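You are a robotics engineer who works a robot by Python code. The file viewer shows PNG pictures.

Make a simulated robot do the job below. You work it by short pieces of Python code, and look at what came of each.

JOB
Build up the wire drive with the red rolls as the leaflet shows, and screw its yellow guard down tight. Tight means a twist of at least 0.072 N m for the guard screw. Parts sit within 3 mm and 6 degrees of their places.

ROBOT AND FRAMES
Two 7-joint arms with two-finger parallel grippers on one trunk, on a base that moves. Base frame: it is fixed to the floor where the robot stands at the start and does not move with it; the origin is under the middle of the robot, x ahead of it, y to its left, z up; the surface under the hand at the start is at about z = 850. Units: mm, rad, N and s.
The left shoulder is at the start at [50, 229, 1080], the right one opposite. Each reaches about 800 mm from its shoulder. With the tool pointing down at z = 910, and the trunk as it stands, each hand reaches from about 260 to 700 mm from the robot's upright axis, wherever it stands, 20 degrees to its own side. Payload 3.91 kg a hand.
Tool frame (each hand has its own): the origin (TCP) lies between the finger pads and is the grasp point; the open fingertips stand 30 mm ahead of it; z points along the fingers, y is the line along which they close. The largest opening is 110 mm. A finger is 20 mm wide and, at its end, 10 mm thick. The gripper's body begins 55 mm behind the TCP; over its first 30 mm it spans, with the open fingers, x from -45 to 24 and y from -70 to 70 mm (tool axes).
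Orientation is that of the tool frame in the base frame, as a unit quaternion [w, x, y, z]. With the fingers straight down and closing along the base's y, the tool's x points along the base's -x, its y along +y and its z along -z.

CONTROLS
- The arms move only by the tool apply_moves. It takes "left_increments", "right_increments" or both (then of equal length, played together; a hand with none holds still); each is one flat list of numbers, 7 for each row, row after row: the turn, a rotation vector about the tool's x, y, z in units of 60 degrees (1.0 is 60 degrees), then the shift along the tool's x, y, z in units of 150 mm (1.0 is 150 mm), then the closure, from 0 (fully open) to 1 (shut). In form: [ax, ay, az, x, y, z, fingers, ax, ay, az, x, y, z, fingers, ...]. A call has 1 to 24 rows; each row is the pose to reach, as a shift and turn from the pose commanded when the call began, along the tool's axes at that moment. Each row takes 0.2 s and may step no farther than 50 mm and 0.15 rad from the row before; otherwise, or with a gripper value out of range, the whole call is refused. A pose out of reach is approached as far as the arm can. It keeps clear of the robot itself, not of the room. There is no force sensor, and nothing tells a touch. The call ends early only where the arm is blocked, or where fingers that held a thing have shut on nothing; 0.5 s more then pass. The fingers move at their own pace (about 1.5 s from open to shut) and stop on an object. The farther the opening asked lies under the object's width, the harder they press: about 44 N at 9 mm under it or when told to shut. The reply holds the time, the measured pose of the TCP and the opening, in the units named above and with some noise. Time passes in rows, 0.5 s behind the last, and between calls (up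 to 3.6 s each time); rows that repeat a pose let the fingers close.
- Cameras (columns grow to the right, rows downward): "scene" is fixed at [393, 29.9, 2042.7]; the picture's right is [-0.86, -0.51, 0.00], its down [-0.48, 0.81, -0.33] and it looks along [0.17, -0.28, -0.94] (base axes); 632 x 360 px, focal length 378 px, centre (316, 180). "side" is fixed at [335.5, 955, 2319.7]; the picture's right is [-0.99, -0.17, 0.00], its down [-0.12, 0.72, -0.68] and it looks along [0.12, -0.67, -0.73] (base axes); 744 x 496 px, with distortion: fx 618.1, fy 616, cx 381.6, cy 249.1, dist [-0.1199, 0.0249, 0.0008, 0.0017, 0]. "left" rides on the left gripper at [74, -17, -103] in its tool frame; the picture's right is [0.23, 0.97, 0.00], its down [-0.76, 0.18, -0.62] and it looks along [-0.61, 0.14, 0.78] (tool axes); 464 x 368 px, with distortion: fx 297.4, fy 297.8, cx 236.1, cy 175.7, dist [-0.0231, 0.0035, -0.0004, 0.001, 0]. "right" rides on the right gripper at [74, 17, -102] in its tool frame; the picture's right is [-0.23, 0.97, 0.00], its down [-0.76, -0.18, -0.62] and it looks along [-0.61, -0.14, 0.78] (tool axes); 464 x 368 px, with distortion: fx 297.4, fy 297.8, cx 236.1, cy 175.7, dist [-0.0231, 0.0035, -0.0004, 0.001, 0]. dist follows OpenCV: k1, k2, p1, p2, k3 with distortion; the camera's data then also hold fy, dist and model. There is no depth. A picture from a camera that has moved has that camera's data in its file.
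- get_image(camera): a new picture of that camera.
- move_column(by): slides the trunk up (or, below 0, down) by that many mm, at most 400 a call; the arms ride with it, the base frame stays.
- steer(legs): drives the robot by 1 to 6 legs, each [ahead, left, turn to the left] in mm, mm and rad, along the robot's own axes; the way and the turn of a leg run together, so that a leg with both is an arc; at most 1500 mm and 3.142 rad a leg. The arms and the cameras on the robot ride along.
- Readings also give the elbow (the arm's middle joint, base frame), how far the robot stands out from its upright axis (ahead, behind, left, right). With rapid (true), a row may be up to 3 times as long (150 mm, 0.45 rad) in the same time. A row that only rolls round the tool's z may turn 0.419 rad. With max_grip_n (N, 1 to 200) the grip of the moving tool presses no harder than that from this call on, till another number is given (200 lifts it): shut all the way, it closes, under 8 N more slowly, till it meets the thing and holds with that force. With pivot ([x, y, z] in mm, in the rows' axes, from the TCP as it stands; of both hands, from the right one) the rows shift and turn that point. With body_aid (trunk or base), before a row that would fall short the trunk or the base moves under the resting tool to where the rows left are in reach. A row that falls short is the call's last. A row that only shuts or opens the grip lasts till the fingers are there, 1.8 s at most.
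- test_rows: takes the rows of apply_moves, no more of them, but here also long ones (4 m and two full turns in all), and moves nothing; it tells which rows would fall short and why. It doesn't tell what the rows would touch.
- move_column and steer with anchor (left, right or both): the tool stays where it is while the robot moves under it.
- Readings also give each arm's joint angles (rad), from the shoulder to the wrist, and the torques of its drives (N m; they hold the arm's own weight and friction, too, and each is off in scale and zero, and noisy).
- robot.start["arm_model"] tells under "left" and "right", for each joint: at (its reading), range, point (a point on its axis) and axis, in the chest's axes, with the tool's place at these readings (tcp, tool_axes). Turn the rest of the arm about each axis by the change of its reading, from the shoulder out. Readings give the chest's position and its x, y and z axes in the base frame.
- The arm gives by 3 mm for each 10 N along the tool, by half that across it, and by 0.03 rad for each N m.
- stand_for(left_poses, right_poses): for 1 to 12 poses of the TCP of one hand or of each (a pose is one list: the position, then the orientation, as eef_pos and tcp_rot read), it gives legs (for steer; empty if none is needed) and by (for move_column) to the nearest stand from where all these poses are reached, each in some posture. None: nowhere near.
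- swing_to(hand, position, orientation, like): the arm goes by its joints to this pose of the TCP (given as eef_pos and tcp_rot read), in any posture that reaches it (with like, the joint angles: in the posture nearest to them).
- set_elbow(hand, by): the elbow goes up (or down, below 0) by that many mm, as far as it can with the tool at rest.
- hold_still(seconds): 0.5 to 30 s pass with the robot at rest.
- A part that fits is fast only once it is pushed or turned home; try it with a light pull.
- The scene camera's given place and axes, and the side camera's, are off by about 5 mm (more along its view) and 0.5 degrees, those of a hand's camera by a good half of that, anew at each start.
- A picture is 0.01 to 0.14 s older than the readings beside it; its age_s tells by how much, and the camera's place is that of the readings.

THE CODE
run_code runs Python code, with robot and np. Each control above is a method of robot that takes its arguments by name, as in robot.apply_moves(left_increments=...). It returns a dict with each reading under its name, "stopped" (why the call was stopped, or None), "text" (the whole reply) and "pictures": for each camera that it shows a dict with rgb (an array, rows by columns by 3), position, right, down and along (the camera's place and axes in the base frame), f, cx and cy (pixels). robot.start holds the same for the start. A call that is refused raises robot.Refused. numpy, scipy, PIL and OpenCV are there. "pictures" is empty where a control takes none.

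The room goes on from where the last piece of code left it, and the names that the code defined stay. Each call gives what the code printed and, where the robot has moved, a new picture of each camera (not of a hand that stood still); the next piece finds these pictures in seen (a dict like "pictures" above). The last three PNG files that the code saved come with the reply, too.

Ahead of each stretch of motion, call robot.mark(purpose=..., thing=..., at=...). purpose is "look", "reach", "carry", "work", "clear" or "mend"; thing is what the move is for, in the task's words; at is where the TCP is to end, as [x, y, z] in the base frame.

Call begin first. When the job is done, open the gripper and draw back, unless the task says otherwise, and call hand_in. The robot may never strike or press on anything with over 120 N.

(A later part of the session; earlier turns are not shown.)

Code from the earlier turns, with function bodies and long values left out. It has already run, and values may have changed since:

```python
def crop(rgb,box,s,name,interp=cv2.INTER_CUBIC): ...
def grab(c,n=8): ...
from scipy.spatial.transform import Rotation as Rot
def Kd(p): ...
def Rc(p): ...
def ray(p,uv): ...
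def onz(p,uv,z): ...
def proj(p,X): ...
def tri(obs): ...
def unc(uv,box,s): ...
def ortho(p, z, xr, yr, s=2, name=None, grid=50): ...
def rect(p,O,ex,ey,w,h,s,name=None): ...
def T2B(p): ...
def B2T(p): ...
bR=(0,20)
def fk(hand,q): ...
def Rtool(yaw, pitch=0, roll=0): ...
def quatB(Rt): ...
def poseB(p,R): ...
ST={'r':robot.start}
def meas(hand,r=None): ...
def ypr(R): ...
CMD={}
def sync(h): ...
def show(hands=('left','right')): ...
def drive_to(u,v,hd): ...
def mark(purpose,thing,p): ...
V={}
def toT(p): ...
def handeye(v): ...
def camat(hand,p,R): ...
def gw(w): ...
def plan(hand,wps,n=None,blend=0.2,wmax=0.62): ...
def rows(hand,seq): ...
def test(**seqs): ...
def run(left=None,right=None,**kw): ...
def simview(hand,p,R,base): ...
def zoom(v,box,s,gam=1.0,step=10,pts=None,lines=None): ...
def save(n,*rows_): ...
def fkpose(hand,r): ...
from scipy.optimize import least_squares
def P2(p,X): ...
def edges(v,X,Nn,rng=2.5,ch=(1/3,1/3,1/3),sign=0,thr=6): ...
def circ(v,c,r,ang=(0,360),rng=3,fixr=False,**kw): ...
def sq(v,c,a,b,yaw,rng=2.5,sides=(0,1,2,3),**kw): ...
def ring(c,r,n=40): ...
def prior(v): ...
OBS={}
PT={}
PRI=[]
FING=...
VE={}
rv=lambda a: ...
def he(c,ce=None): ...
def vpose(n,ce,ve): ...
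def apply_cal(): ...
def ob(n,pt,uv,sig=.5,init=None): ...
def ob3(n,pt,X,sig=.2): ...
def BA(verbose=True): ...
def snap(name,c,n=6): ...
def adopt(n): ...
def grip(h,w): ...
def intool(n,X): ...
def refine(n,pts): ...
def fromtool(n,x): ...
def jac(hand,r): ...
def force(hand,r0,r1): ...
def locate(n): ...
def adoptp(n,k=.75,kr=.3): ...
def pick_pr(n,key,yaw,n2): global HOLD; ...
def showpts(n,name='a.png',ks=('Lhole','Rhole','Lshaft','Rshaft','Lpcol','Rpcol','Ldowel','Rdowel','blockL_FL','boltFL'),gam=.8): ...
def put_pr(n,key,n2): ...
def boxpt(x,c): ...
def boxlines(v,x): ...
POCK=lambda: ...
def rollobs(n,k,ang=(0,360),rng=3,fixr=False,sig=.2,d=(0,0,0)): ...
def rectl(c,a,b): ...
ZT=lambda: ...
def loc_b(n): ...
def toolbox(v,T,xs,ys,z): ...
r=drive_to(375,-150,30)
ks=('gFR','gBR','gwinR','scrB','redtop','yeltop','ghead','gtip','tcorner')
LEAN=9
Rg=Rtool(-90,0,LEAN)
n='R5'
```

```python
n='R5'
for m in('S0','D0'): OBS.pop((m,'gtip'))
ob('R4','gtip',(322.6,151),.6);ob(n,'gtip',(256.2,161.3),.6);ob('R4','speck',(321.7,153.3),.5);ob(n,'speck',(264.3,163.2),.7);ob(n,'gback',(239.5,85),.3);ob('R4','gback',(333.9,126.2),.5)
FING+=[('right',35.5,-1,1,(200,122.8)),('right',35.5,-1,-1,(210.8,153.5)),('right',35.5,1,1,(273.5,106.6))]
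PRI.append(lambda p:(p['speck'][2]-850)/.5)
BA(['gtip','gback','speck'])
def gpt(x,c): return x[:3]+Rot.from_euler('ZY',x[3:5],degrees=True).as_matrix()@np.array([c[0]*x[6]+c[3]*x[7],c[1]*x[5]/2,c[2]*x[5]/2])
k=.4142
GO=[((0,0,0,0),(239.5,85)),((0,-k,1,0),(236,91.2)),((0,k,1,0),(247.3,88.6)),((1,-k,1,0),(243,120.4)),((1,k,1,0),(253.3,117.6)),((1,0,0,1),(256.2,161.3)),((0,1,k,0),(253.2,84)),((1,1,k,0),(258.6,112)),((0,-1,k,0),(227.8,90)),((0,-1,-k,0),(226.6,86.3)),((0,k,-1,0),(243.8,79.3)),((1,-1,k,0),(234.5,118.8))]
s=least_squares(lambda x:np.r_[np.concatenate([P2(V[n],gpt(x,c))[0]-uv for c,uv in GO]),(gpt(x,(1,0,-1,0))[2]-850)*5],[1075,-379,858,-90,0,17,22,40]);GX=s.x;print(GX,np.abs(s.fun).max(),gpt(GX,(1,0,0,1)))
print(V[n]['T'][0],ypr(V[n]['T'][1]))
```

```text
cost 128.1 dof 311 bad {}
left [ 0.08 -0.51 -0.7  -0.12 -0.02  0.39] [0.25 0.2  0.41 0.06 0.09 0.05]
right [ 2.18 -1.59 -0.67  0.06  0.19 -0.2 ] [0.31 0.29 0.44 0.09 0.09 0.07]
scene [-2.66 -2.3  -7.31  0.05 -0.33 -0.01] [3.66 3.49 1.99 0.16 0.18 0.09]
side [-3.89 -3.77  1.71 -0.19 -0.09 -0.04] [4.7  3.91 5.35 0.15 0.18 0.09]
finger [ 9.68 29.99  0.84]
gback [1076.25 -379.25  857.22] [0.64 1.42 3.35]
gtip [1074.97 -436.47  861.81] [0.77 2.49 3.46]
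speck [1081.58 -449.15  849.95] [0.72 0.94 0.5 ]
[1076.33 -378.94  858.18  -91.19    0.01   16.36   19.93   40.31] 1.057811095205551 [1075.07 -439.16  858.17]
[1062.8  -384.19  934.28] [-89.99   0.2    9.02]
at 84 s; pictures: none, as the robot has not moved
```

```python
adoptp('R5');Rg=Rtool(GX[3],0,6);c=gpt(GX,(7.5/20,0,0,0));tg=c-Rg[:,2]*26
run(right=plan('right',[(tg-Rg[:,2]*22,Rg,26,60),(tg,None,None,45)]))
snap('R6','right')
run(right=grip('right',0),max_grip_n=40)
snap('R7','right')
def gl(v,x): return [P2(v,[gpt(x,c) for c in L]) for L in([(0,-k,1,0),(0,k,1,0),(1,k,1,0),(1,-k,1,0),(0,-k,1,0)],[(0,0,0,0),(1,0,0,1)])]
save('a.png',[zoom(V[m],(190,90,290,215),7,.7,lines=gl(V[m],GX)) for m in('R6','R7')])
print(force('right',V['R5']['r'],V['R6']['r']))
```

```text
right pos [1072.14 -387.19  885.7 ] ypr [-91.18  -0.26   5.91] w 27.4 | cmd [1073.45 -386.35  884.04] [-91.19  -0.     6.  ]
   q [1.4, 0.876, -1.965, 0.67, -1.232, 1.063, -1.349] tq [12.43, 2.2, 3.65, -1.93, -0.12, -0.36, -0.05] elbow [ 775.08 -423.78 1183.9 ]
t 85.9 stopped None chest [ 346.22 -123.79 1231.1 ]
right pos [1072.22 -387.14  885.7 ] ypr [-91.18  -0.26   5.91] w 15.7 | cmd [1073.45 -386.35  884.04] [-91.19  -0.     6.  ]
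   q [1.4, 0.876, -1.965, 0.67, -1.232, 1.063, -1.349] tq [12.55, 2.12, 3.48, -1.76, -0.09, -0.21, -0.08] elbow [ 775.08 -423.78 1183.9 ]
t 86.7 stopped None chest [ 346.08 -123.75 1231.1 ]
[-0.36 -1.49  1.08]
at 87 s; pictures: scene, right, side, a.png
```

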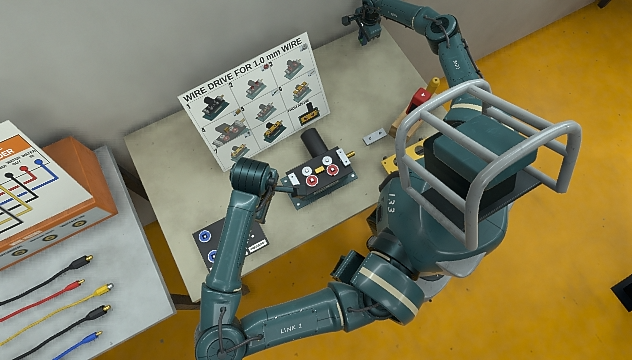

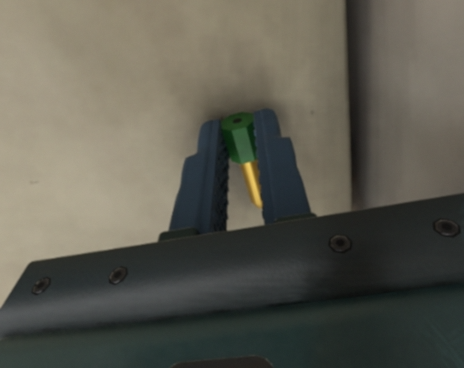

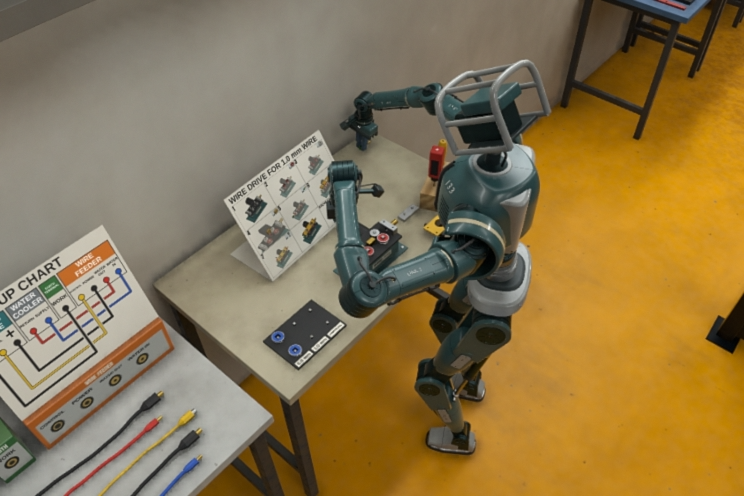

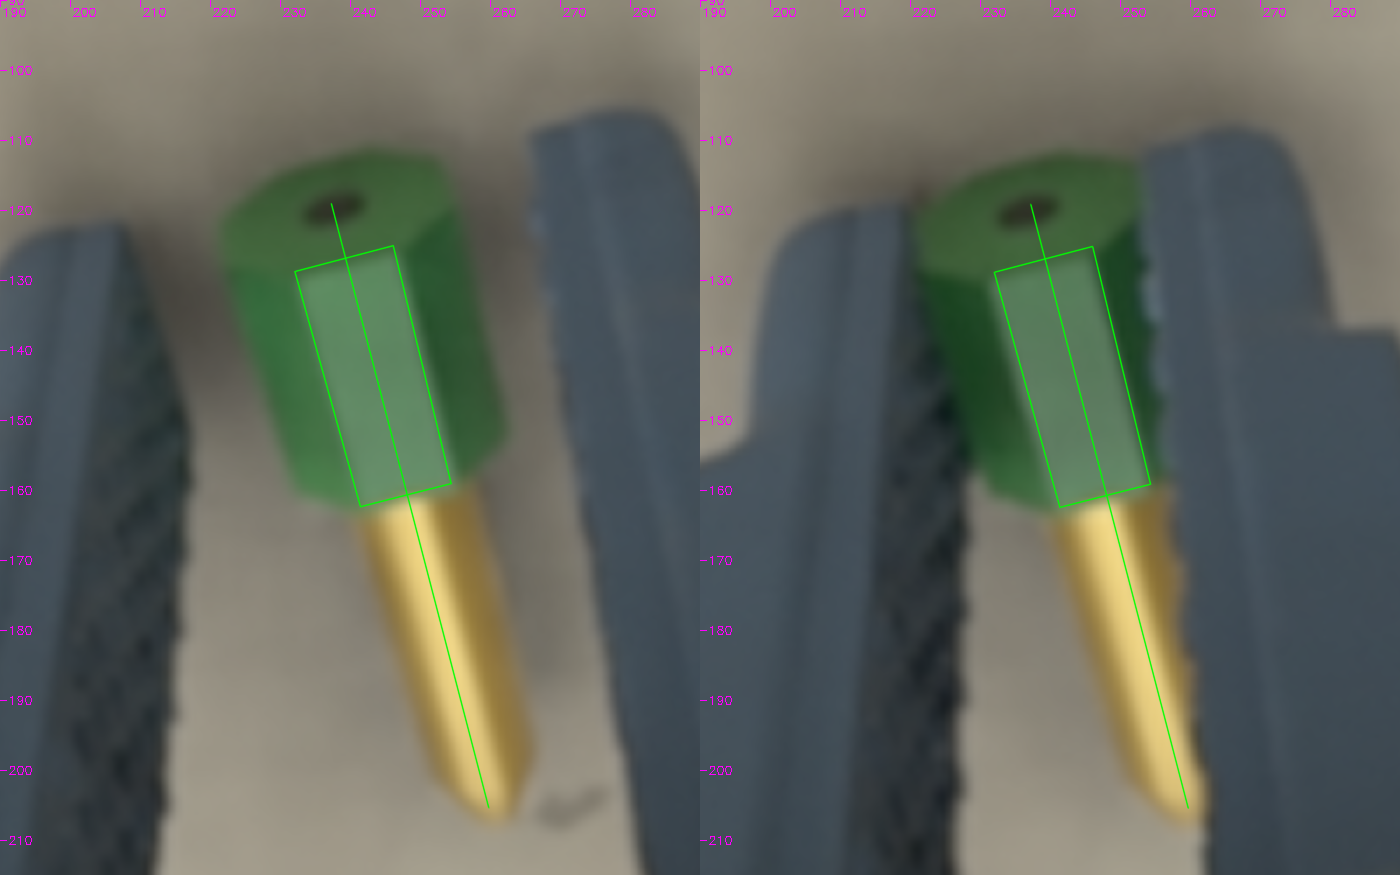

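```python
ob('R6','gback',(237.7,120),.3);ob('R6','speck',(271.6,205.3),.7)
p=CMD['right'][0]
mark('carry','green inlet guide',(673.6,125,956))
l=plan('right',[(p-CMD['right'][1][:,2]*40,None,None,80),((1000,-360,1010),Rtool(-85,0,3),None,170),((790,-160,1085),Rtool(-75),None,200)])
test(right=l);run(right=l)
n='R8';snap(n,'right')
save('a.png',[zoom(V['L5'],(8,54,38,84),16,.9),zoom(V['R1'],(142,12,172,42),16,1.2),zoom(V['R1'],(105,22,135,52),16,1.2)],[zoom(V['S0'],(425,70,447,92),20),zoom(V['D0'],(432,132,454,154),20),zoom(V[n],(190,90,290,215),4,.7)])
```

```text
right 16 rows: every row is in reach
right pos [ 789.96 -160.71 1086.5 ] ypr [-74.83  -0.07  -0.09] w 15.7 | cmd [ 790. -160. 1085.] [-75.  -0.   0.]
   q [2.014, 0.99, -1.932, 2.103, -1.354, 1.464, -0.328] tq [8.96, -1.15, 5.88, -1.37, -0.1, -0.2, -0.13] elbow [ 750.98 -458.79 1303.5 ]
t 90.4 stopped None chest [ 346.22 -123.79 1231.3 ]
at 90 s; pictures: scene, right, side, a.png
```

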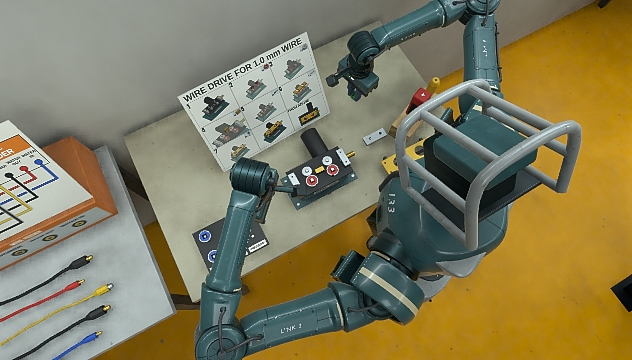

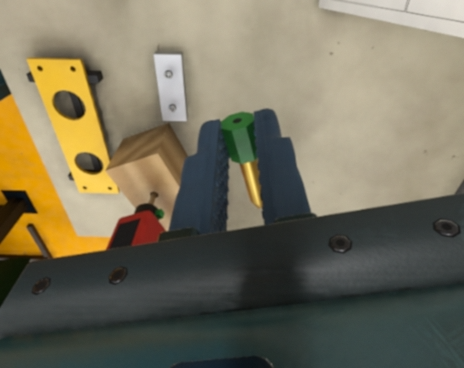

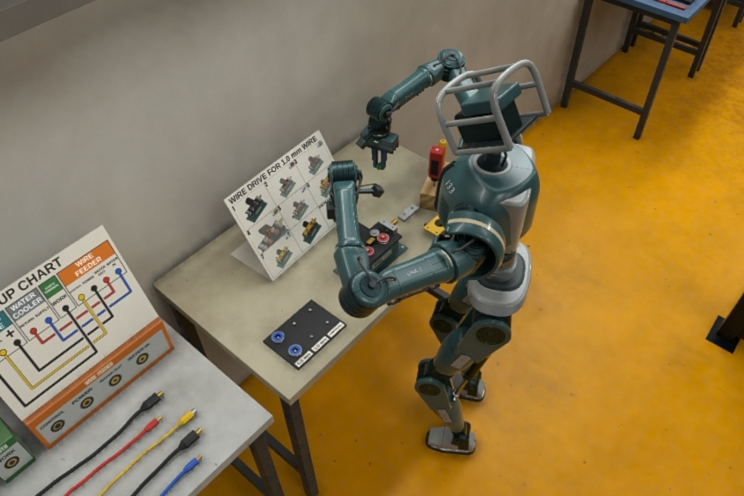

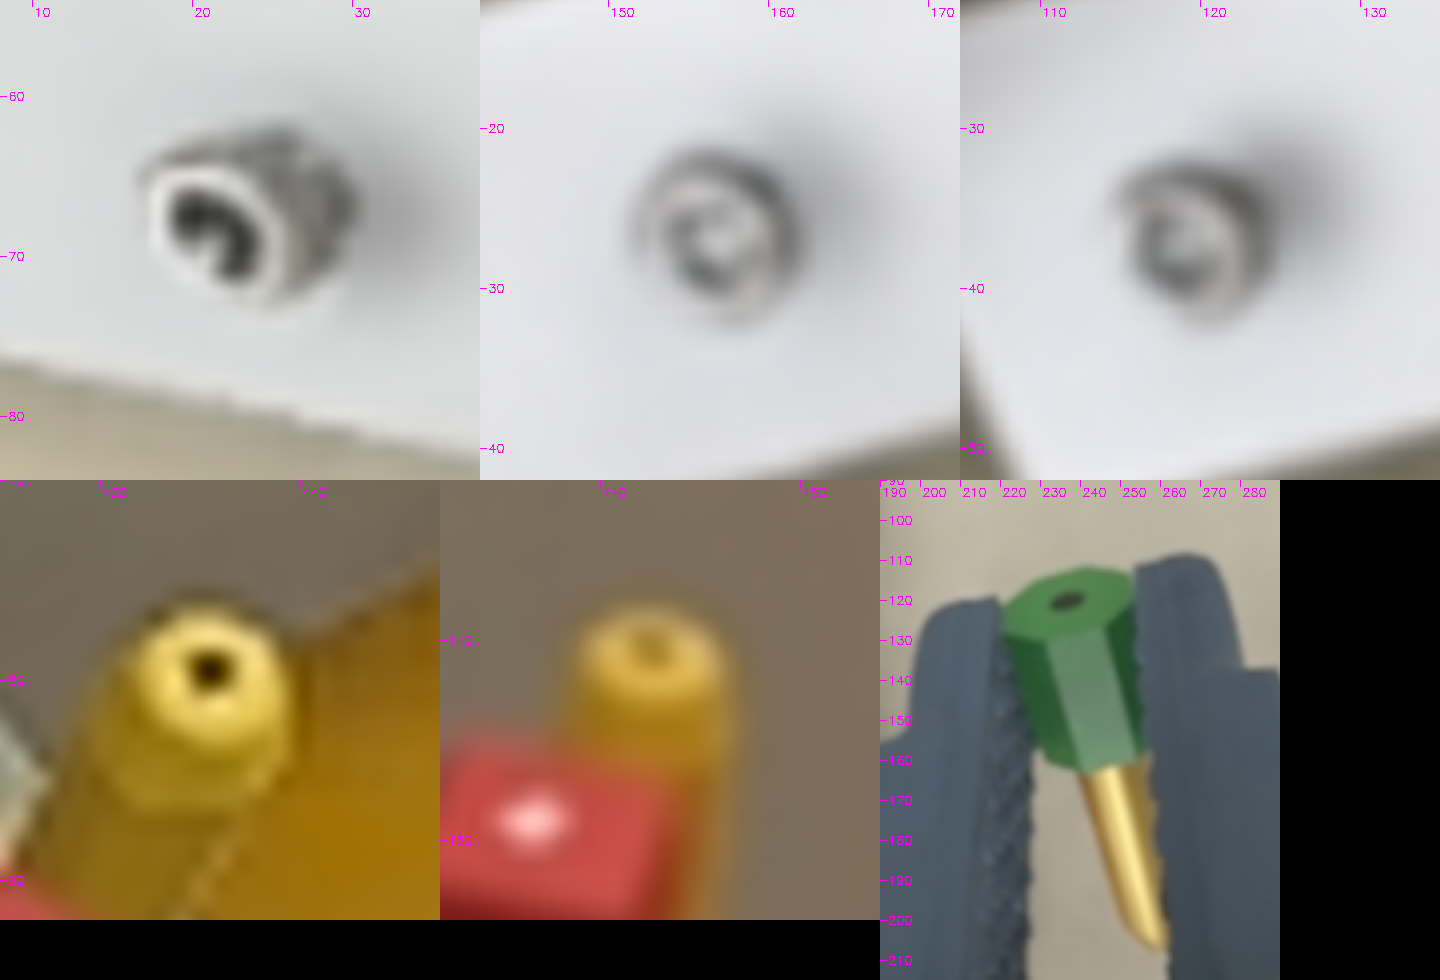

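```python
n='R8'
for k_ in('gFL','gBL','gFR','gBR'):
    o=circ(V[n],PT[k_],2.7,sign=1,rng=2);print(k_,o);ob3(n,k_,o[0],.3)
BA(['gback','gFL','gBL','gFR','gBR'])
r=drive_to(235,50,0);show()
HL=tri([(V['L7'],(1233/3,591/3)),(V['L5'],(1097/3,387/3)),(V['L15'],(1270/3,375/3)),(V['L16'],(1343/3,449/3)),(V['L20'],(969/3,358/3))])[0];HR=tri([(V['L11'],(113/3,287/3)),(V['L19'],(72/3,96/3))])[0];print(HL,HR)
m='R7'
GB=intool(m,onz(V[m],(236.7,120.2),858.1));GT=intool(m,onz(V[m],(259.5,206.3),858.1));print(GB,GT)
```

```text
gFL (array([ 577.06, -197.14,  870.93]), np.float64(2.514318539582395), np.float64(0.08743349443786186), np.float64(1.0))
gBL (array([ 612.79, -196.87,  870.83]), np.float64(2.4986255795016357), np.float64(0.01142457473464531), np.float64(1.0))
gFR (array([ 577.04, -367.32,  870.29]), np.float64(2.3458299363388617), np.float64(0.003768655006154198), np.float64(1.0))
gBR (array([ 612.77, -367.72,  869.73]), np.float64(2.371069410837048), np.float64(0.010886693550468118), np.float64(1.0))
cost 132.2 dof 323 bad {}
left [ 0.08 -0.51 -0.7  -0.12 -0.02  0.39] [0.25 0.2  0.41 0.06 0.09 0.05]
right [ 2.26 -1.67 -0.67  0.08  0.22 -0.18] [0.3  0.28 0.44 0.08 0.08 0.07]
scene [-2.93 -2.23 -7.45  0.05 -0.31 -0.01] [3.65 3.46 1.99 0.16 0.18 0.09]
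side [-3.93 -4.04  1.85 -0.2  -0.09 -0.03] [4.7  3.87 5.34 0.15 0.18 0.09]
finger [ 9.68 29.98  0.84]
gBL [ 613.23 -197.65  870.67] [0.56 0.58 1.33]
gBR [ 613.92 -367.86  870.38] [0.72 1.18 1.66]
gFL [ 577.39 -197.91  870.63] [0.62 0.58 1.3 ]
gFR [ 577.78 -368.02  870.37] [0.81 1.18 1.65]
gback [1076.23 -379.03  858.44] [0.39 1.11 2.28]
left pos [ 586.09  258.45 1201.2 ] ypr [20.94  0.02 -0.23] w 60.9 | cmd [ 586.09  258.45 1201.2 ] [20.94  0.02 -0.23]
   q [1.911, 0.941, -1.401, 2.072, -1.171, 1.848, -1.59] tq [8.16, -0.88, 5.55, -1.51, 0.25, -0.06, 0.03] elbow [ 460.48  517.99 1300.  ]
right pos [ 622.13 -173.03 1086.2 ] ypr [-99.65  -0.15  -0.06] w 15.7 | cmd [ 622.13 -173.03 1086.2 ] [-99.65  -0.15  -0.06]
   q [2.014, 0.99, -1.932, 2.103, -1.354, 1.464, -0.328] tq [9.08, -1.96, 5.65, -1.11, -0.09, -0.2, -0.09] elbow [ 465.95 -428.46 1304.  ]
t 92.8 stopped None chest [ 234.6    45.79 1230.  ]
[673.36  92.81 929.48] [674.21 -57.   929.88]
[ 7.97 -0.07 27.59] [-52.51   0.12  27.44]
at 93 s; pictures: scene, right, left, side
```

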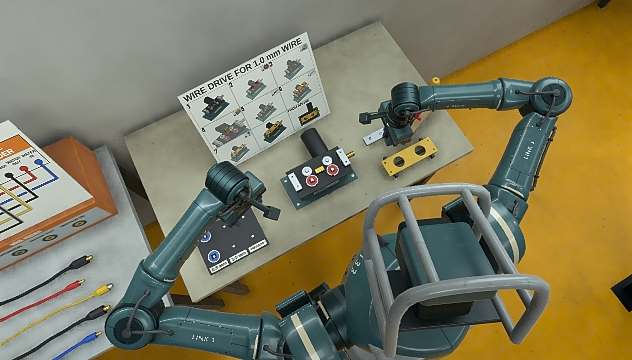

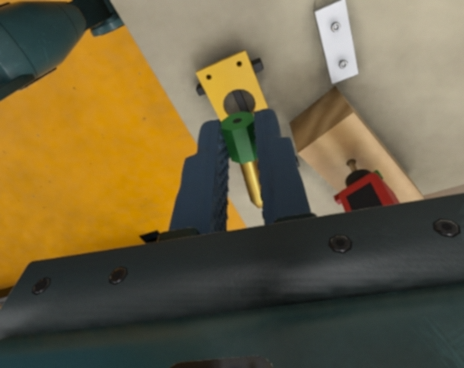

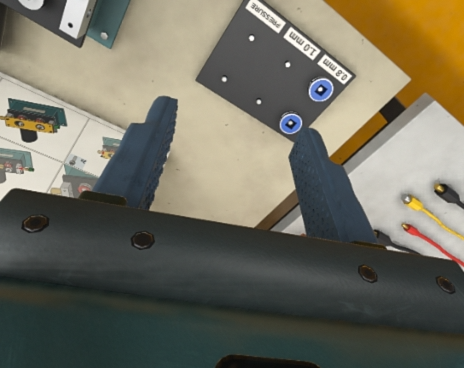

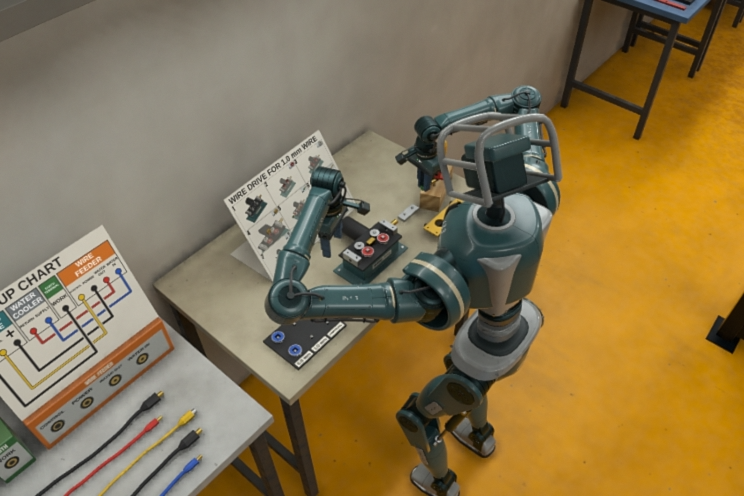

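```python
n='R9';snap(n,'right');snap('L27','left')
for k_ in('gFL','gBL'):
    o=circ(V[n],PT[k_],2.7,sign=1,rng=2);print(k_,o);ob3(n,k_,o[0],.3)
locate(n);adopt(n)
AX=(HR-HL)*[1,1,0];AX/=np.linalg.norm(AX);DY=np.degrees(np.arctan2(AX[1],AX[0]));print(DY)
MOUTH=HL-AX*19.2;MOUTH[2]=929.6
Rg=Rtool(DY);tg=MOUTH-AX*7-Rg@GT;print(tg)
mark('carry','green inlet guide',tg+AX*47)
r_=plan('right',[((665,90,1050),Rg,None,200),((tg[0],tg[1]+6,1012),None,None,170),(tg,None,None,70)])
l=plan('left',[((560,470,1190),None,None,200)])
test(left=l,right=r_);run(left=l,right=r_)
n='R10';snap(n,'right')
def vring(c,r): t=np.linspace(0,2*np.pi,30);return c+r*np.stack([np.cos(t),0*t,np.sin(t)],1)
def drivelines(v):
    c=(PT['Lhole']+PT['Rhole'])/2;M=Rot.from_euler('z',DY+90,degrees=True).as_matrix();L=[]
    for s_ in(1,-1): L.append([c+M@np.array(q) for q in rectl((0,s_*85,0),58,20)])
    L.append([c+M@np.array(q) for q in((-50,-95,-24),(-50,95,-24),(40,95,-24))]);L.append(vring(MOUTH,4.7))
    return [P2(v,x) for x in L]
save('a.png',zoom(V[n],(90,80,390,250),4.5,.7,lines=drivelines(V[n]),pts=[P2(V[n],PT['boltFL'])[0]]))
print(fromtool(n,GT)-MOUTH,ypr(V[n]['T'][1]))
```

```text
gFL (array([ 576.54, -197.57,  870.63]), np.float64(2.428858344654004), np.float64(0.0070990414247171785), np.float64(1.0))
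gBL (array([ 612.39, -197.28,  870.67]), np.float64(2.4564120296153), np.float64(0.0030200794819503773), np.float64(1.0))
R9 at [ 622.75 -173.85 1086.05] [-99.65  -0.1   -0.05] cost 1.8 corr [ 0.68 -0.29 -0.02]
-89.67367410305394
[672.79 171.53 957.04]
left 8 rows: every row is in reach
right 16 rows: every row is in reach
left pos [ 561.49  469.11 1190.8 ] ypr [20.94  0.03 -0.34] w 60.9 | cmd [ 560.  470. 1190.] [20.94  0.02 -0.23]
   q [1.827, 1.489, -1.326, 1.963, -1.344, 2.016, -2.265] tq [4.23, -2.38, 5.74, -0.78, 0.2, -0.06, 0.04] elbow [ 316.27  585.76 1246.8 ]
right pos [672.18 171.63 957.1 ] ypr [-89.71  -0.01  -0.26] w 15.7 | cmd [672.79 171.53 957.04] [-89.67  -0.     0.  ]
   q [1.609, -0.173, -1.915, 1.189, -1.395, 1.262, -0.232] tq [13.26, 1.06, 5.46, -0.88, -0.1, -0.16, -0.08] elbow [ 585.98 -104.71 1236.  ]
t 97.2 stopped None chest [ 234.48   46.19 1229.5 ]
[-1.15  6.53 -0.61] [-89.73  -0.07  -0.19]
at 97 s; pictures: scene, right, left, side, a.png
```

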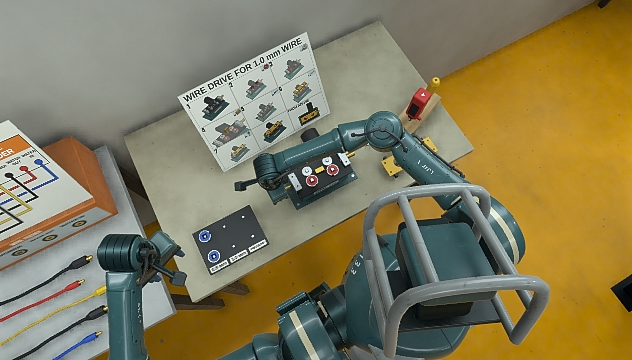

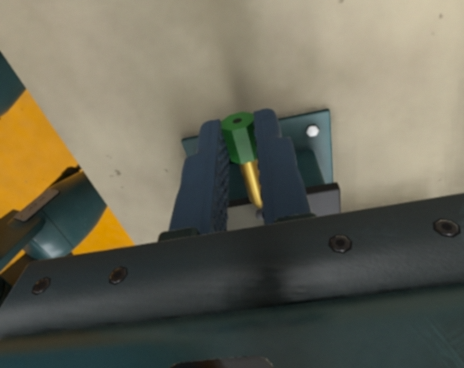

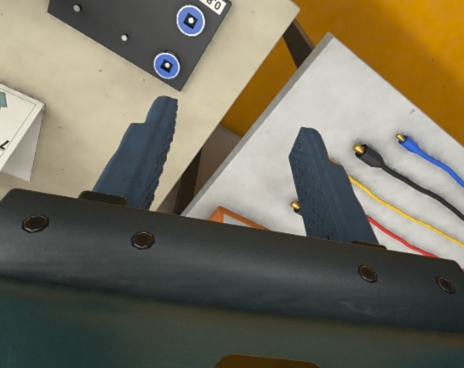

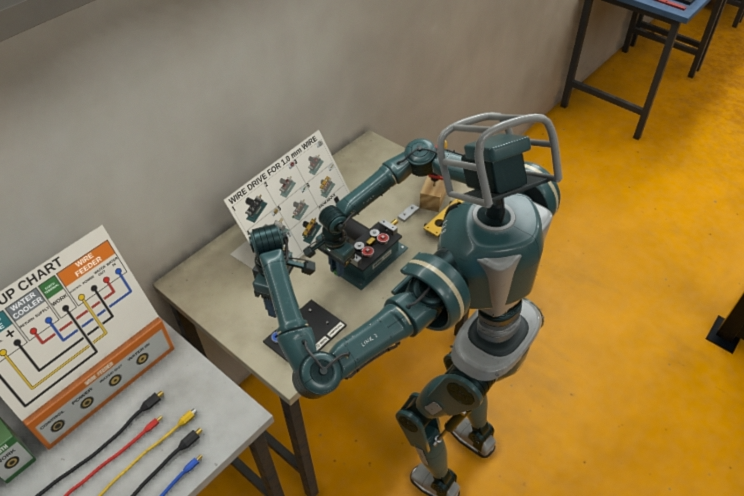

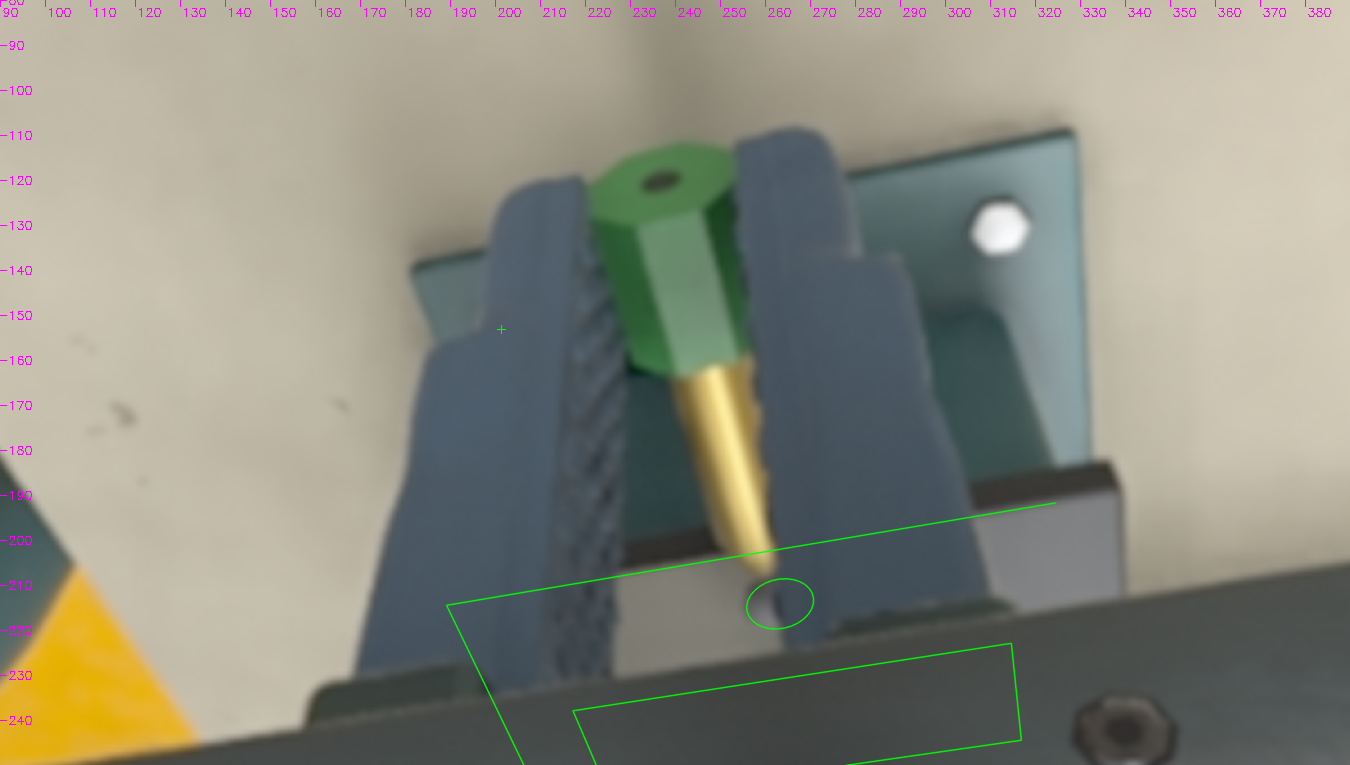

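```python
n='R10'
for m,uv in(('L5',(1222/3,120/3)),('L6',(1330/3,182/3)),('L11',(1069/3,96/3)),('L12',(1097/3,134/3)),('R0',unc((790,268),bR,3)),(n,(181.3,140))): ob(m,'baseFL',uv,.6)
ob('L1','baseBL',(138.8,101.2),.6);ob(n,'baseBL',(328.6,109.7),.6);ob('L1','boltBL',(127.4,89.6),.6);ob(n,'boltBL',(312.1,130.7),.4)
BA(['baseFL','baseBL','boltBL','Lhole','Rhole']);print(fromtool(n,GT)-MOUTH,ypr(V[n]['T'][1]),VE[n])
adoptp(n,.7);Rg=Rtool(DY);T0=MOUTH-Rg@GT
mark('work','green inlet guide',T0+AX*40.3)
run(right=plan('right',[(T0-AX*2,Rg,None,25),(T0+AX*16,None,None,25)]))
n='R11';snap(n,'right');print(force('right',V['R10']['r'],V[n]['r']),fromtool(n,GT)-MOUTH)
save('a.png',zoom(V[n],(90,70,390,250),4.5,.7,lines=drivelines(V[n]),pts=[P2(V[n],PT[k_])[0] for k_ in('boltBL','baseFL','baseBL','Lhole')]))
```

```text
cost 136.8 dof 338 bad {}
left [ 0.07 -0.5  -0.69 -0.12 -0.02  0.39] [0.25 0.2  0.41 0.06 0.09 0.05]
right [ 2.29 -1.7  -0.74  0.1   0.22 -0.19] [0.29 0.28 0.43 0.08 0.08 0.07]
scene [-2.9  -2.09 -7.47  0.05 -0.31  0.01] [3.65 3.45 1.97 0.16 0.18 0.09]
side [-3.76 -4.2   2.06 -0.21 -0.09 -0.02] [4.7  3.86 5.33 0.15 0.18 0.09]
finger [ 9.69 29.99  0.84]
Lhole [691.35 102.64 943.48] [0.2  0.2  0.44]
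Rhole [656.35 -67.45 943.48] [0.22 0.2  0.45]
baseBL [732.45 132.13 853.09] [0.9  1.01 2.26]
baseFL [614.15 131.71 852.98] [0.28 0.38 0.75]
boltBL [718.3  119.12 857.14] [0.67 0.98 1.9 ]
[-1.14  6.32 -0.36] [-89.73  -0.07  -0.19] [ 0.01 -0.2   0.24 -0.01 -0.   -0.  ]
right pos [672.48 150.17 957.5 ] ypr [-89.71  -0.01  -0.26] w 15.6 | cmd [672.92 148.53 957.04] [-89.67  -0.     0.  ]
   q [1.623, -0.105, -1.92, 1.269, -1.405, 1.248, -0.223] tq [13.06, 1.4, 5.52, -1.28, -0.09, -0.12, -0.1] elbow [ 590.87 -123.9  1237.1 ]
t 98.8 stopped None chest [ 234.48   46.19 1229.5 ]
[ 0.25 -0.26 -0.19] [ -0.04 -14.89   0.09]
at 99 s; pictures: scene, right, side, a.png
```

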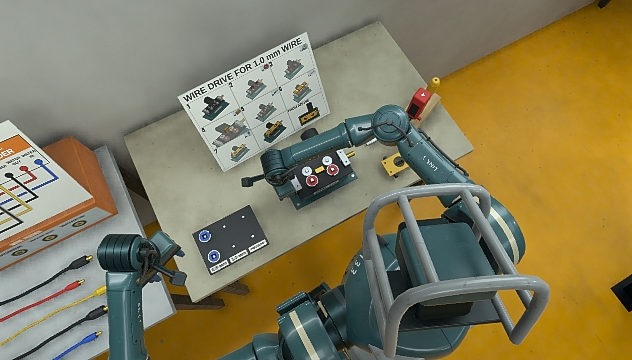

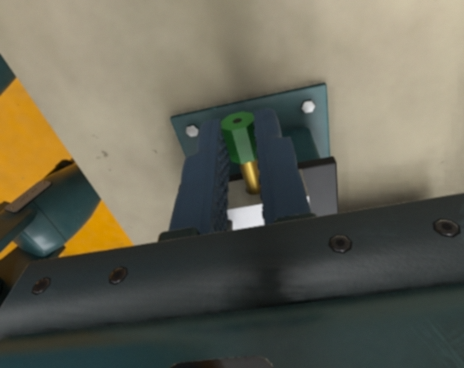

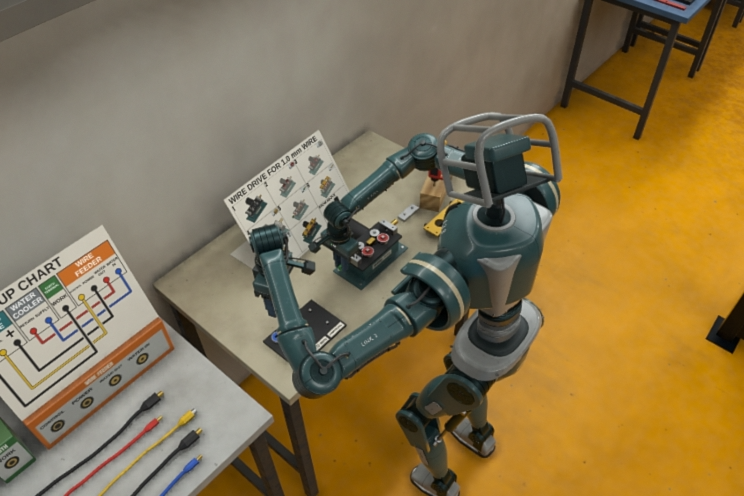

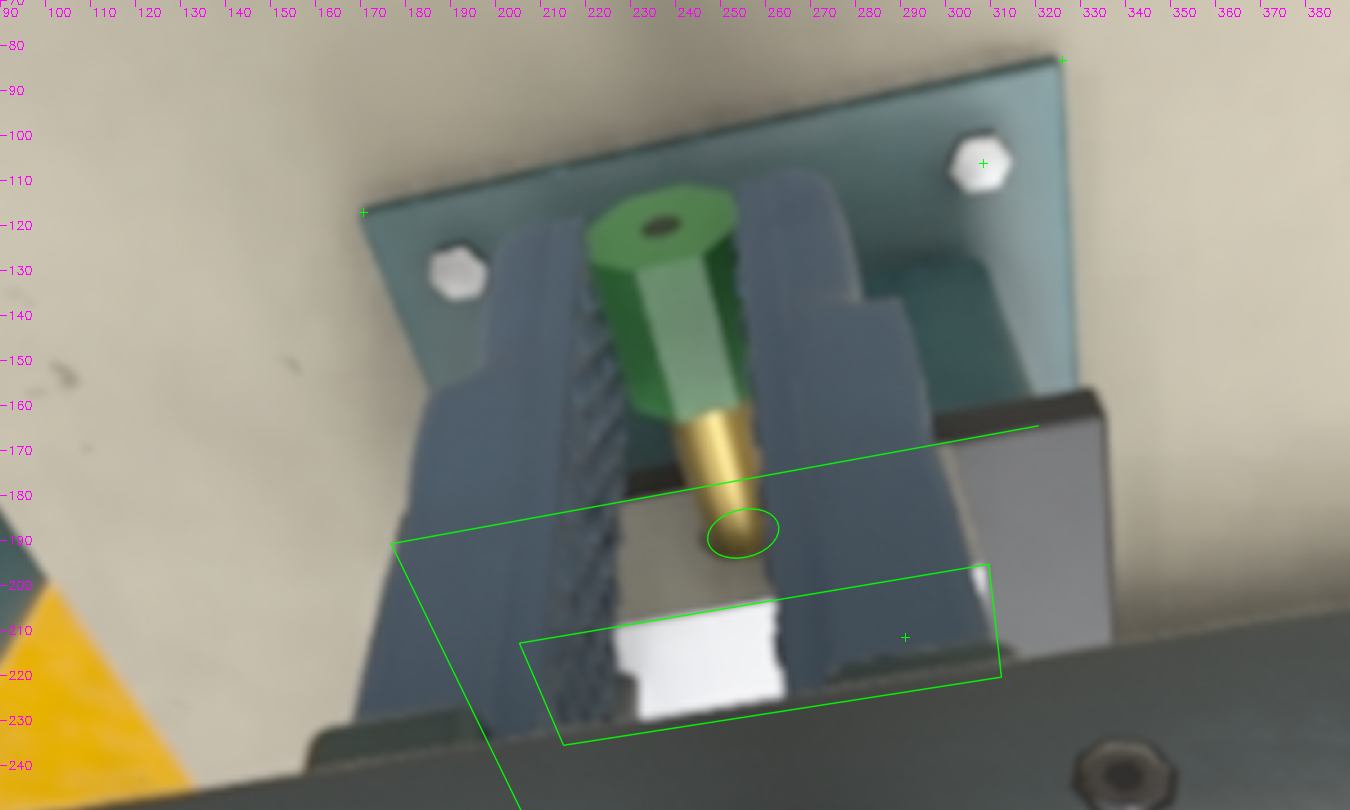

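```python
def loc_bolts(n):
    for k_ in('boltFL','boltBL'):
        o=circ(V[n],PT[k_],4.9,ch=(1,0,0),sign=-1,rng=3);ob3(n,k_,o[0],.4)
    locate(n)
loc_bolts('R11');print(fromtool('R11',GT)-MOUTH)
run(right=plan('right',[(T0+AX*36,None,None,25),(T0+AX*44,None,None,15)]))
n='R12';snap(n,'right');loc_bolts(n);print(force('right',V['R11']['r'],V[n]['r']),fromtool(n,GT)-MOUTH)
save('a.png',zoom(V[n],(130,40,360,240),5,.7,lines=drivelines(V[n]),pts=[P2(V[n],PT[k_])[0] for k_ in('boltBL','baseFL','baseBL','Lhole')]))
```

```text
R11 at [673.32 149.8  957.23] [-89.78  -0.04  -0.22] cost 0.7 corr [0.33 0.18 0.07]
[  0.29 -14.7    0.16]
right pos [672.63 123.87 957.8 ] ypr [-89.55  -0.57  -0.07] w 15.7 | cmd [673.08 120.53 957.04] [-89.67  -0.     0.  ]
   q [1.641, -0.016, -1.929, 1.377, -1.422, 1.223, -0.206] tq [13.68, 3.09, 4.67, -0.13, 0.0, 1.19, -0.07] elbow [ 597.46 -152.44 1244.1 ]
t 100.8 stopped None chest [ 235.98   48.36 1229.9 ]
R12 at [672.62 124.32 957.63] [-89.62  -0.54  -0.04] cost 0.7 corr [-0.32  0.23  0.08]
[-2.63 -6.57  3.38] [ -0.19 -39.95   0.1 ]
at 101 s; pictures: scene, right, side, a.png
```

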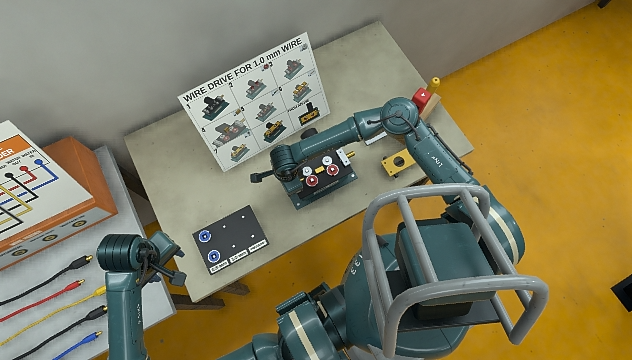

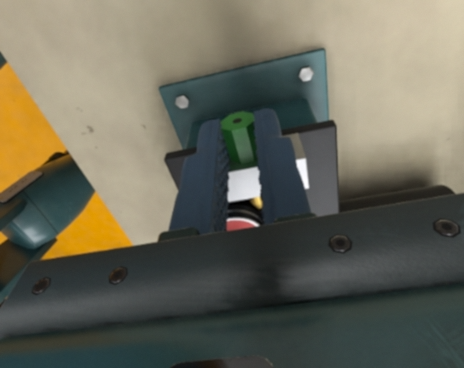

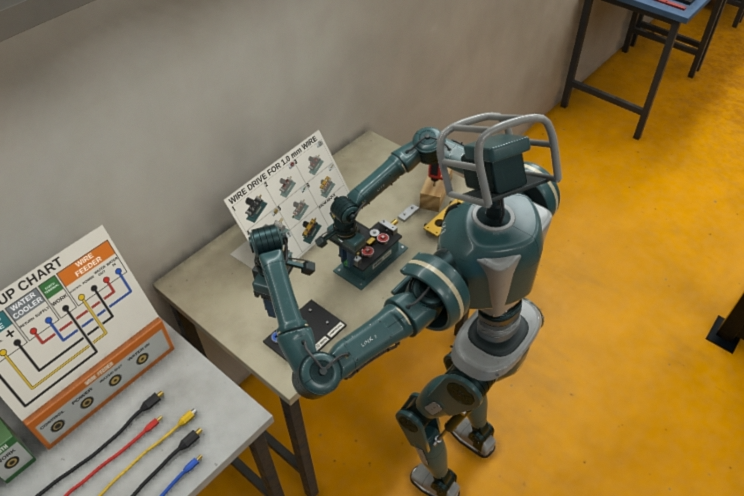

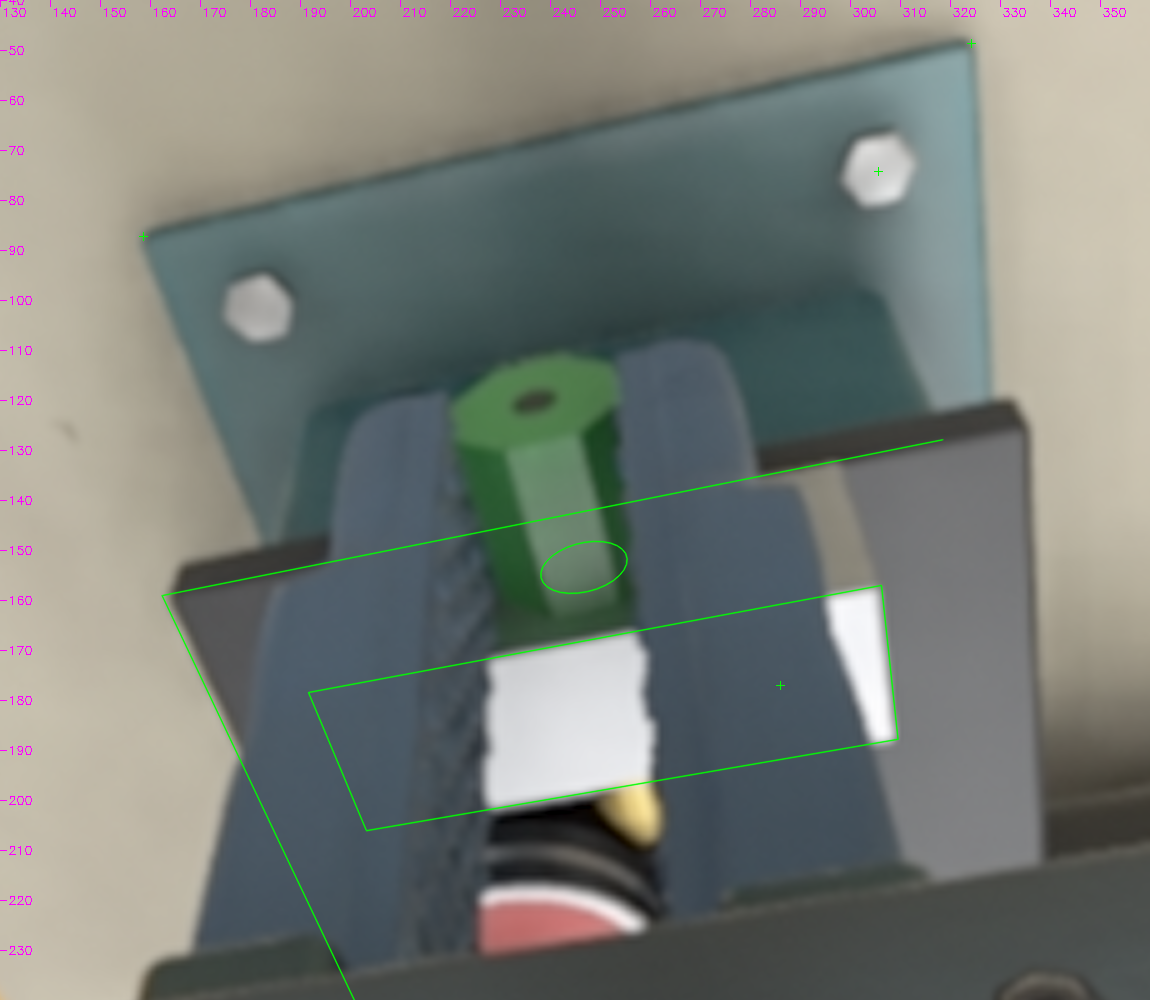

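```python
run(right=plan('right',[(T0+AX*49,None,None,15)]))
n='R13';snap(n,'right');loc_bolts(n);print(force('right',V['R11']['r'],V[n]['r']),fromtool(n,GT)-MOUTH)
run(right=plan('right',[(T0+AX*38,None,None,20)]))
n='R14';snap(n,'right');loc_bolts(n);print(force('right',V['R11']['r'],V[n]['r']),fromtool(n,GT)-MOUTH)
save('a.png',[zoom(V[m],(195,100,285,235),5,.7) for m in('R12','R13','R14')])
```

```text
right pos [672.61 123.51 957.9 ] ypr [-89.46  -1.29  -0.18] w 15.7 | cmd [673.11 115.53 957.04] [-89.67  -0.     0.  ]
   q [1.641, -0.003, -1.927, 1.388, -1.424, 1.213, -0.209] tq [14.0, 6.39, 1.83, -0.7, -0.32, 3.36, -0.06] elbow [ 599.28 -159.03 1245.8 ]
t 101.7 stopped None chest [ 235.35   49.03 1230.3 ]
R13 at [672.73 123.85 957.71] [-89.5   -1.26  -0.12] cost 0.6 corr [0.08 0.23 0.09]
[ -3.43 -17.62   4.87] [ -0.   -40.05  -0.48]
right pos [673.25 127.72 957.9 ] ypr [-89.71  -0.     0.  ] w 15.6 | cmd [673.05 126.53 957.04] [-89.67  -0.     0.  ]
   q [1.637, -0.033, -1.929, 1.354, -1.421, 1.236, -0.209] tq [13.67, 0.37, 6.68, -1.06, -0.1, -0.26, -0.13] elbow [ 595.92 -146.72 1243.3 ]
t 103.0 stopped None chest [ 234.22   48.01 1230.3 ]
R14 at [673.42 126.99 957.88] [-89.69   0.04   0.02] cost 0.9 corr [-0.28 -0.35  0.25]
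[-0.46  1.36  2.06] [  0.58 -37.55   0.87]
at 103 s; pictures: scene, side, a.png
```

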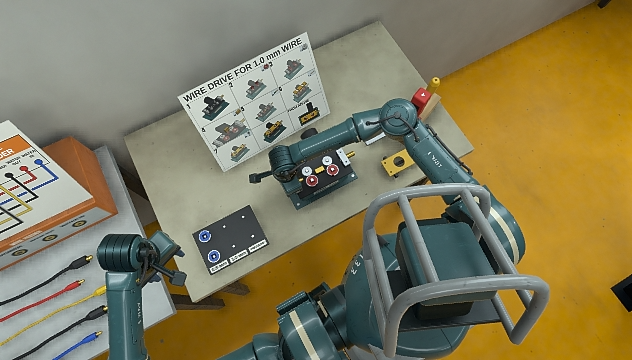

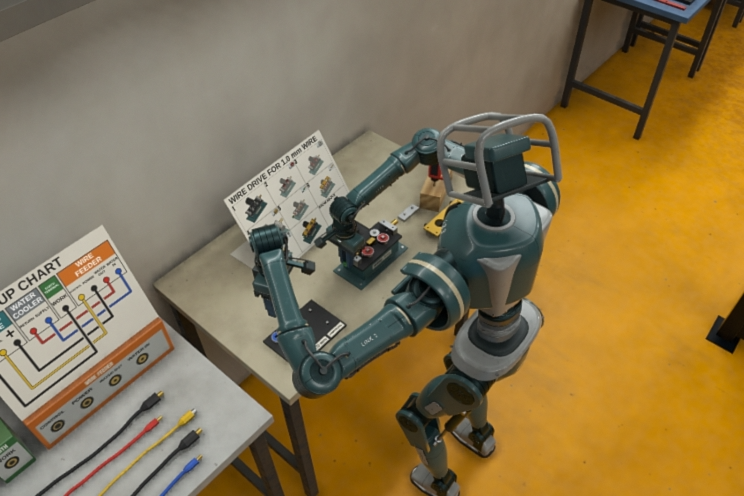

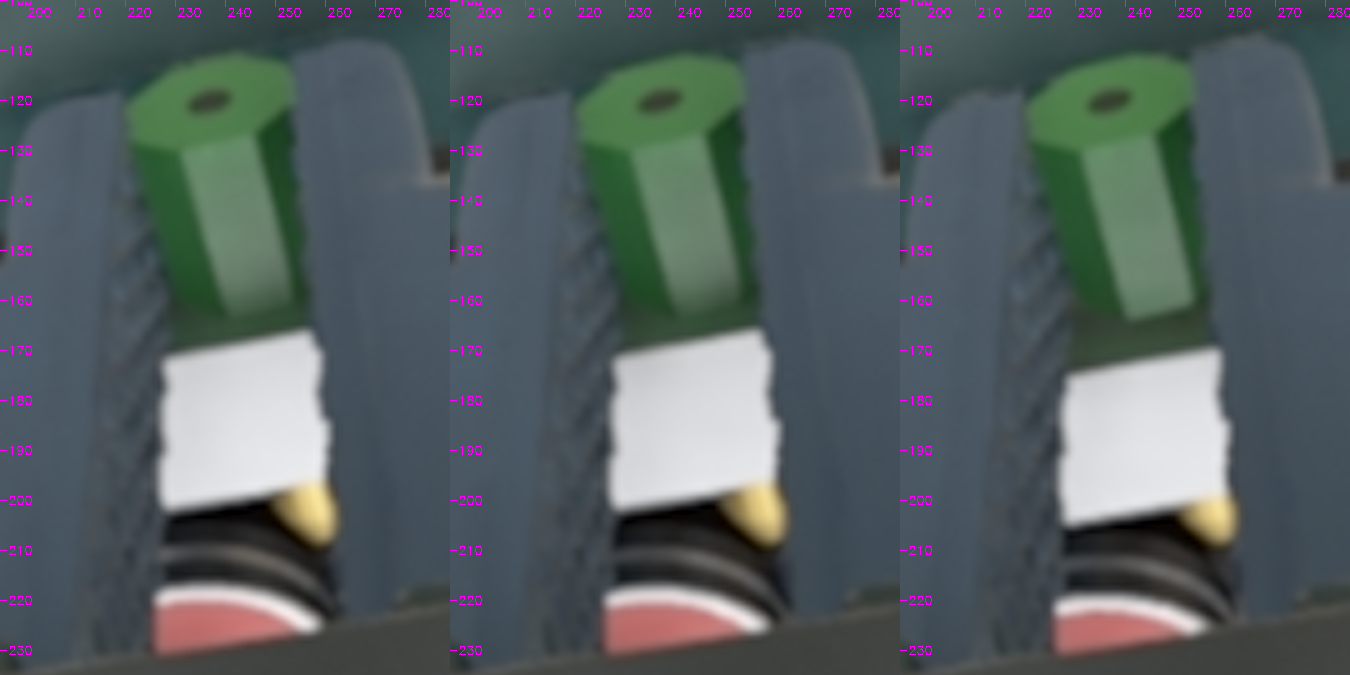

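```python
run(right=plan('right',[(T0+AX*42,None,None,15)]))
n='R15';snap(n,'right');loc_bolts(n);print(force('right',V['R11']['r'],V[n]['r']),fromtool(n,GT)-MOUTH)
for nm,o in dict(rackFL=[('R3',(739/3,359/3)),('R4',(86,43)),('R8',(107,168))],rackBL=[('R3',(907/3,253/3)),('R4',(130.5,33.5))],rackBR=[('R3',(1101/3,584/3)),('R4',(171,145))],rackFLb=[('R3',(735/3,285/3)),('R9',(290,123))],redhole=[('R3',(888/3,411/3)),('R4',(122,75)),('R9',(351,162))]).items(): print(nm,*tri([(V[m],u) for m,u in o]))
print([onz(V['R4'],u,1076) for u in((57,111),(89,105),(104,136),(73,141))],onz(V['R4'],(142.3,123.2),910))
save('a.png',[ortho(V[m],870.5,(555,680),(-390,-175),3.2,None,20) for m in('R3','R8')],[ortho(V[m],870.5,(555,680),(-390,-175),3.2,None,20) for m in('R9','R4')])
print(sq(V['R3'],(595.6,-282.9,870.5),57,190,0.2,ch=(1,0,-1),sign=-1),sq(V['R8'],(595.6,-282.9,870.5),57,190,0.2,ch=(1,0,-1),sign=-1))
```

```text
right pos [672.67 124.59 958.8 ] ypr [-89.55  -0.2    0.11] w 15.6 | cmd [673.07 122.53 957.04] [-89.67  -0.     0.  ]
   q [1.641, -0.021, -1.93, 1.375, -1.428, 1.229, -0.204] tq [12.69, 1.72, 4.87, 0.3, 0.25, 0.58, -0.04] elbow [ 595.03 -151.09 1245.5 ]
t 104.1 stopped None chest [ 234.36   48.55 1230.3 ]
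R15 at [672.64 124.66 958.21] [-89.57  -0.22   0.12] cost 0.4 corr [ 0.18  0.09 -0.12]
[-3.18 -3.28  1.  ] [ -0.04 -39.76   0.97]
rackFL [ 640.84 -298.79  913.31] [array([-0., -1.]), array([0. , 0.6]), array([-0.2,  0.3])]
rackBL [ 706.21 -270.4   919.11] [array([ 0. , -0.2]), array([-0.1,  0.2])]
rackBR [ 776.21 -444.3   921.5 ] [array([ 0.1, -0.2]), array([-0.1,  0.1])]
rackFLb [ 641.85 -295.72  855.52] [array([ 0.3, -0.2]), array([-0.3,  0.2])]
redhole [ 692.98 -333.37  918.33] [array([0.2, 0.1]), array([ 0.1, -0.1]), array([-0.3,  0.1])]
[array([ 670.25, -318.75, 1076.  ]), array([ 705.12, -304.51, 1076.  ]), array([ 718.38, -340.82, 1076.  ]), array([ 682.44, -355.09, 1076.  ])] [ 722.83 -417.    910.  ]
(array([ 595.69, -282.29,  870.5 ]), array([ 58.3 , 189.75]), np.float64(0.16568819135006776), np.float64(0.09258694241411547)) (array([ 596.17, -282.06,  870.5 ]), array([ 58.92, 190.29]), np.float64(0.10959457324437617), np.float64(0.092492069459567))
at 104 s; pictures: scene, side, a.png
```

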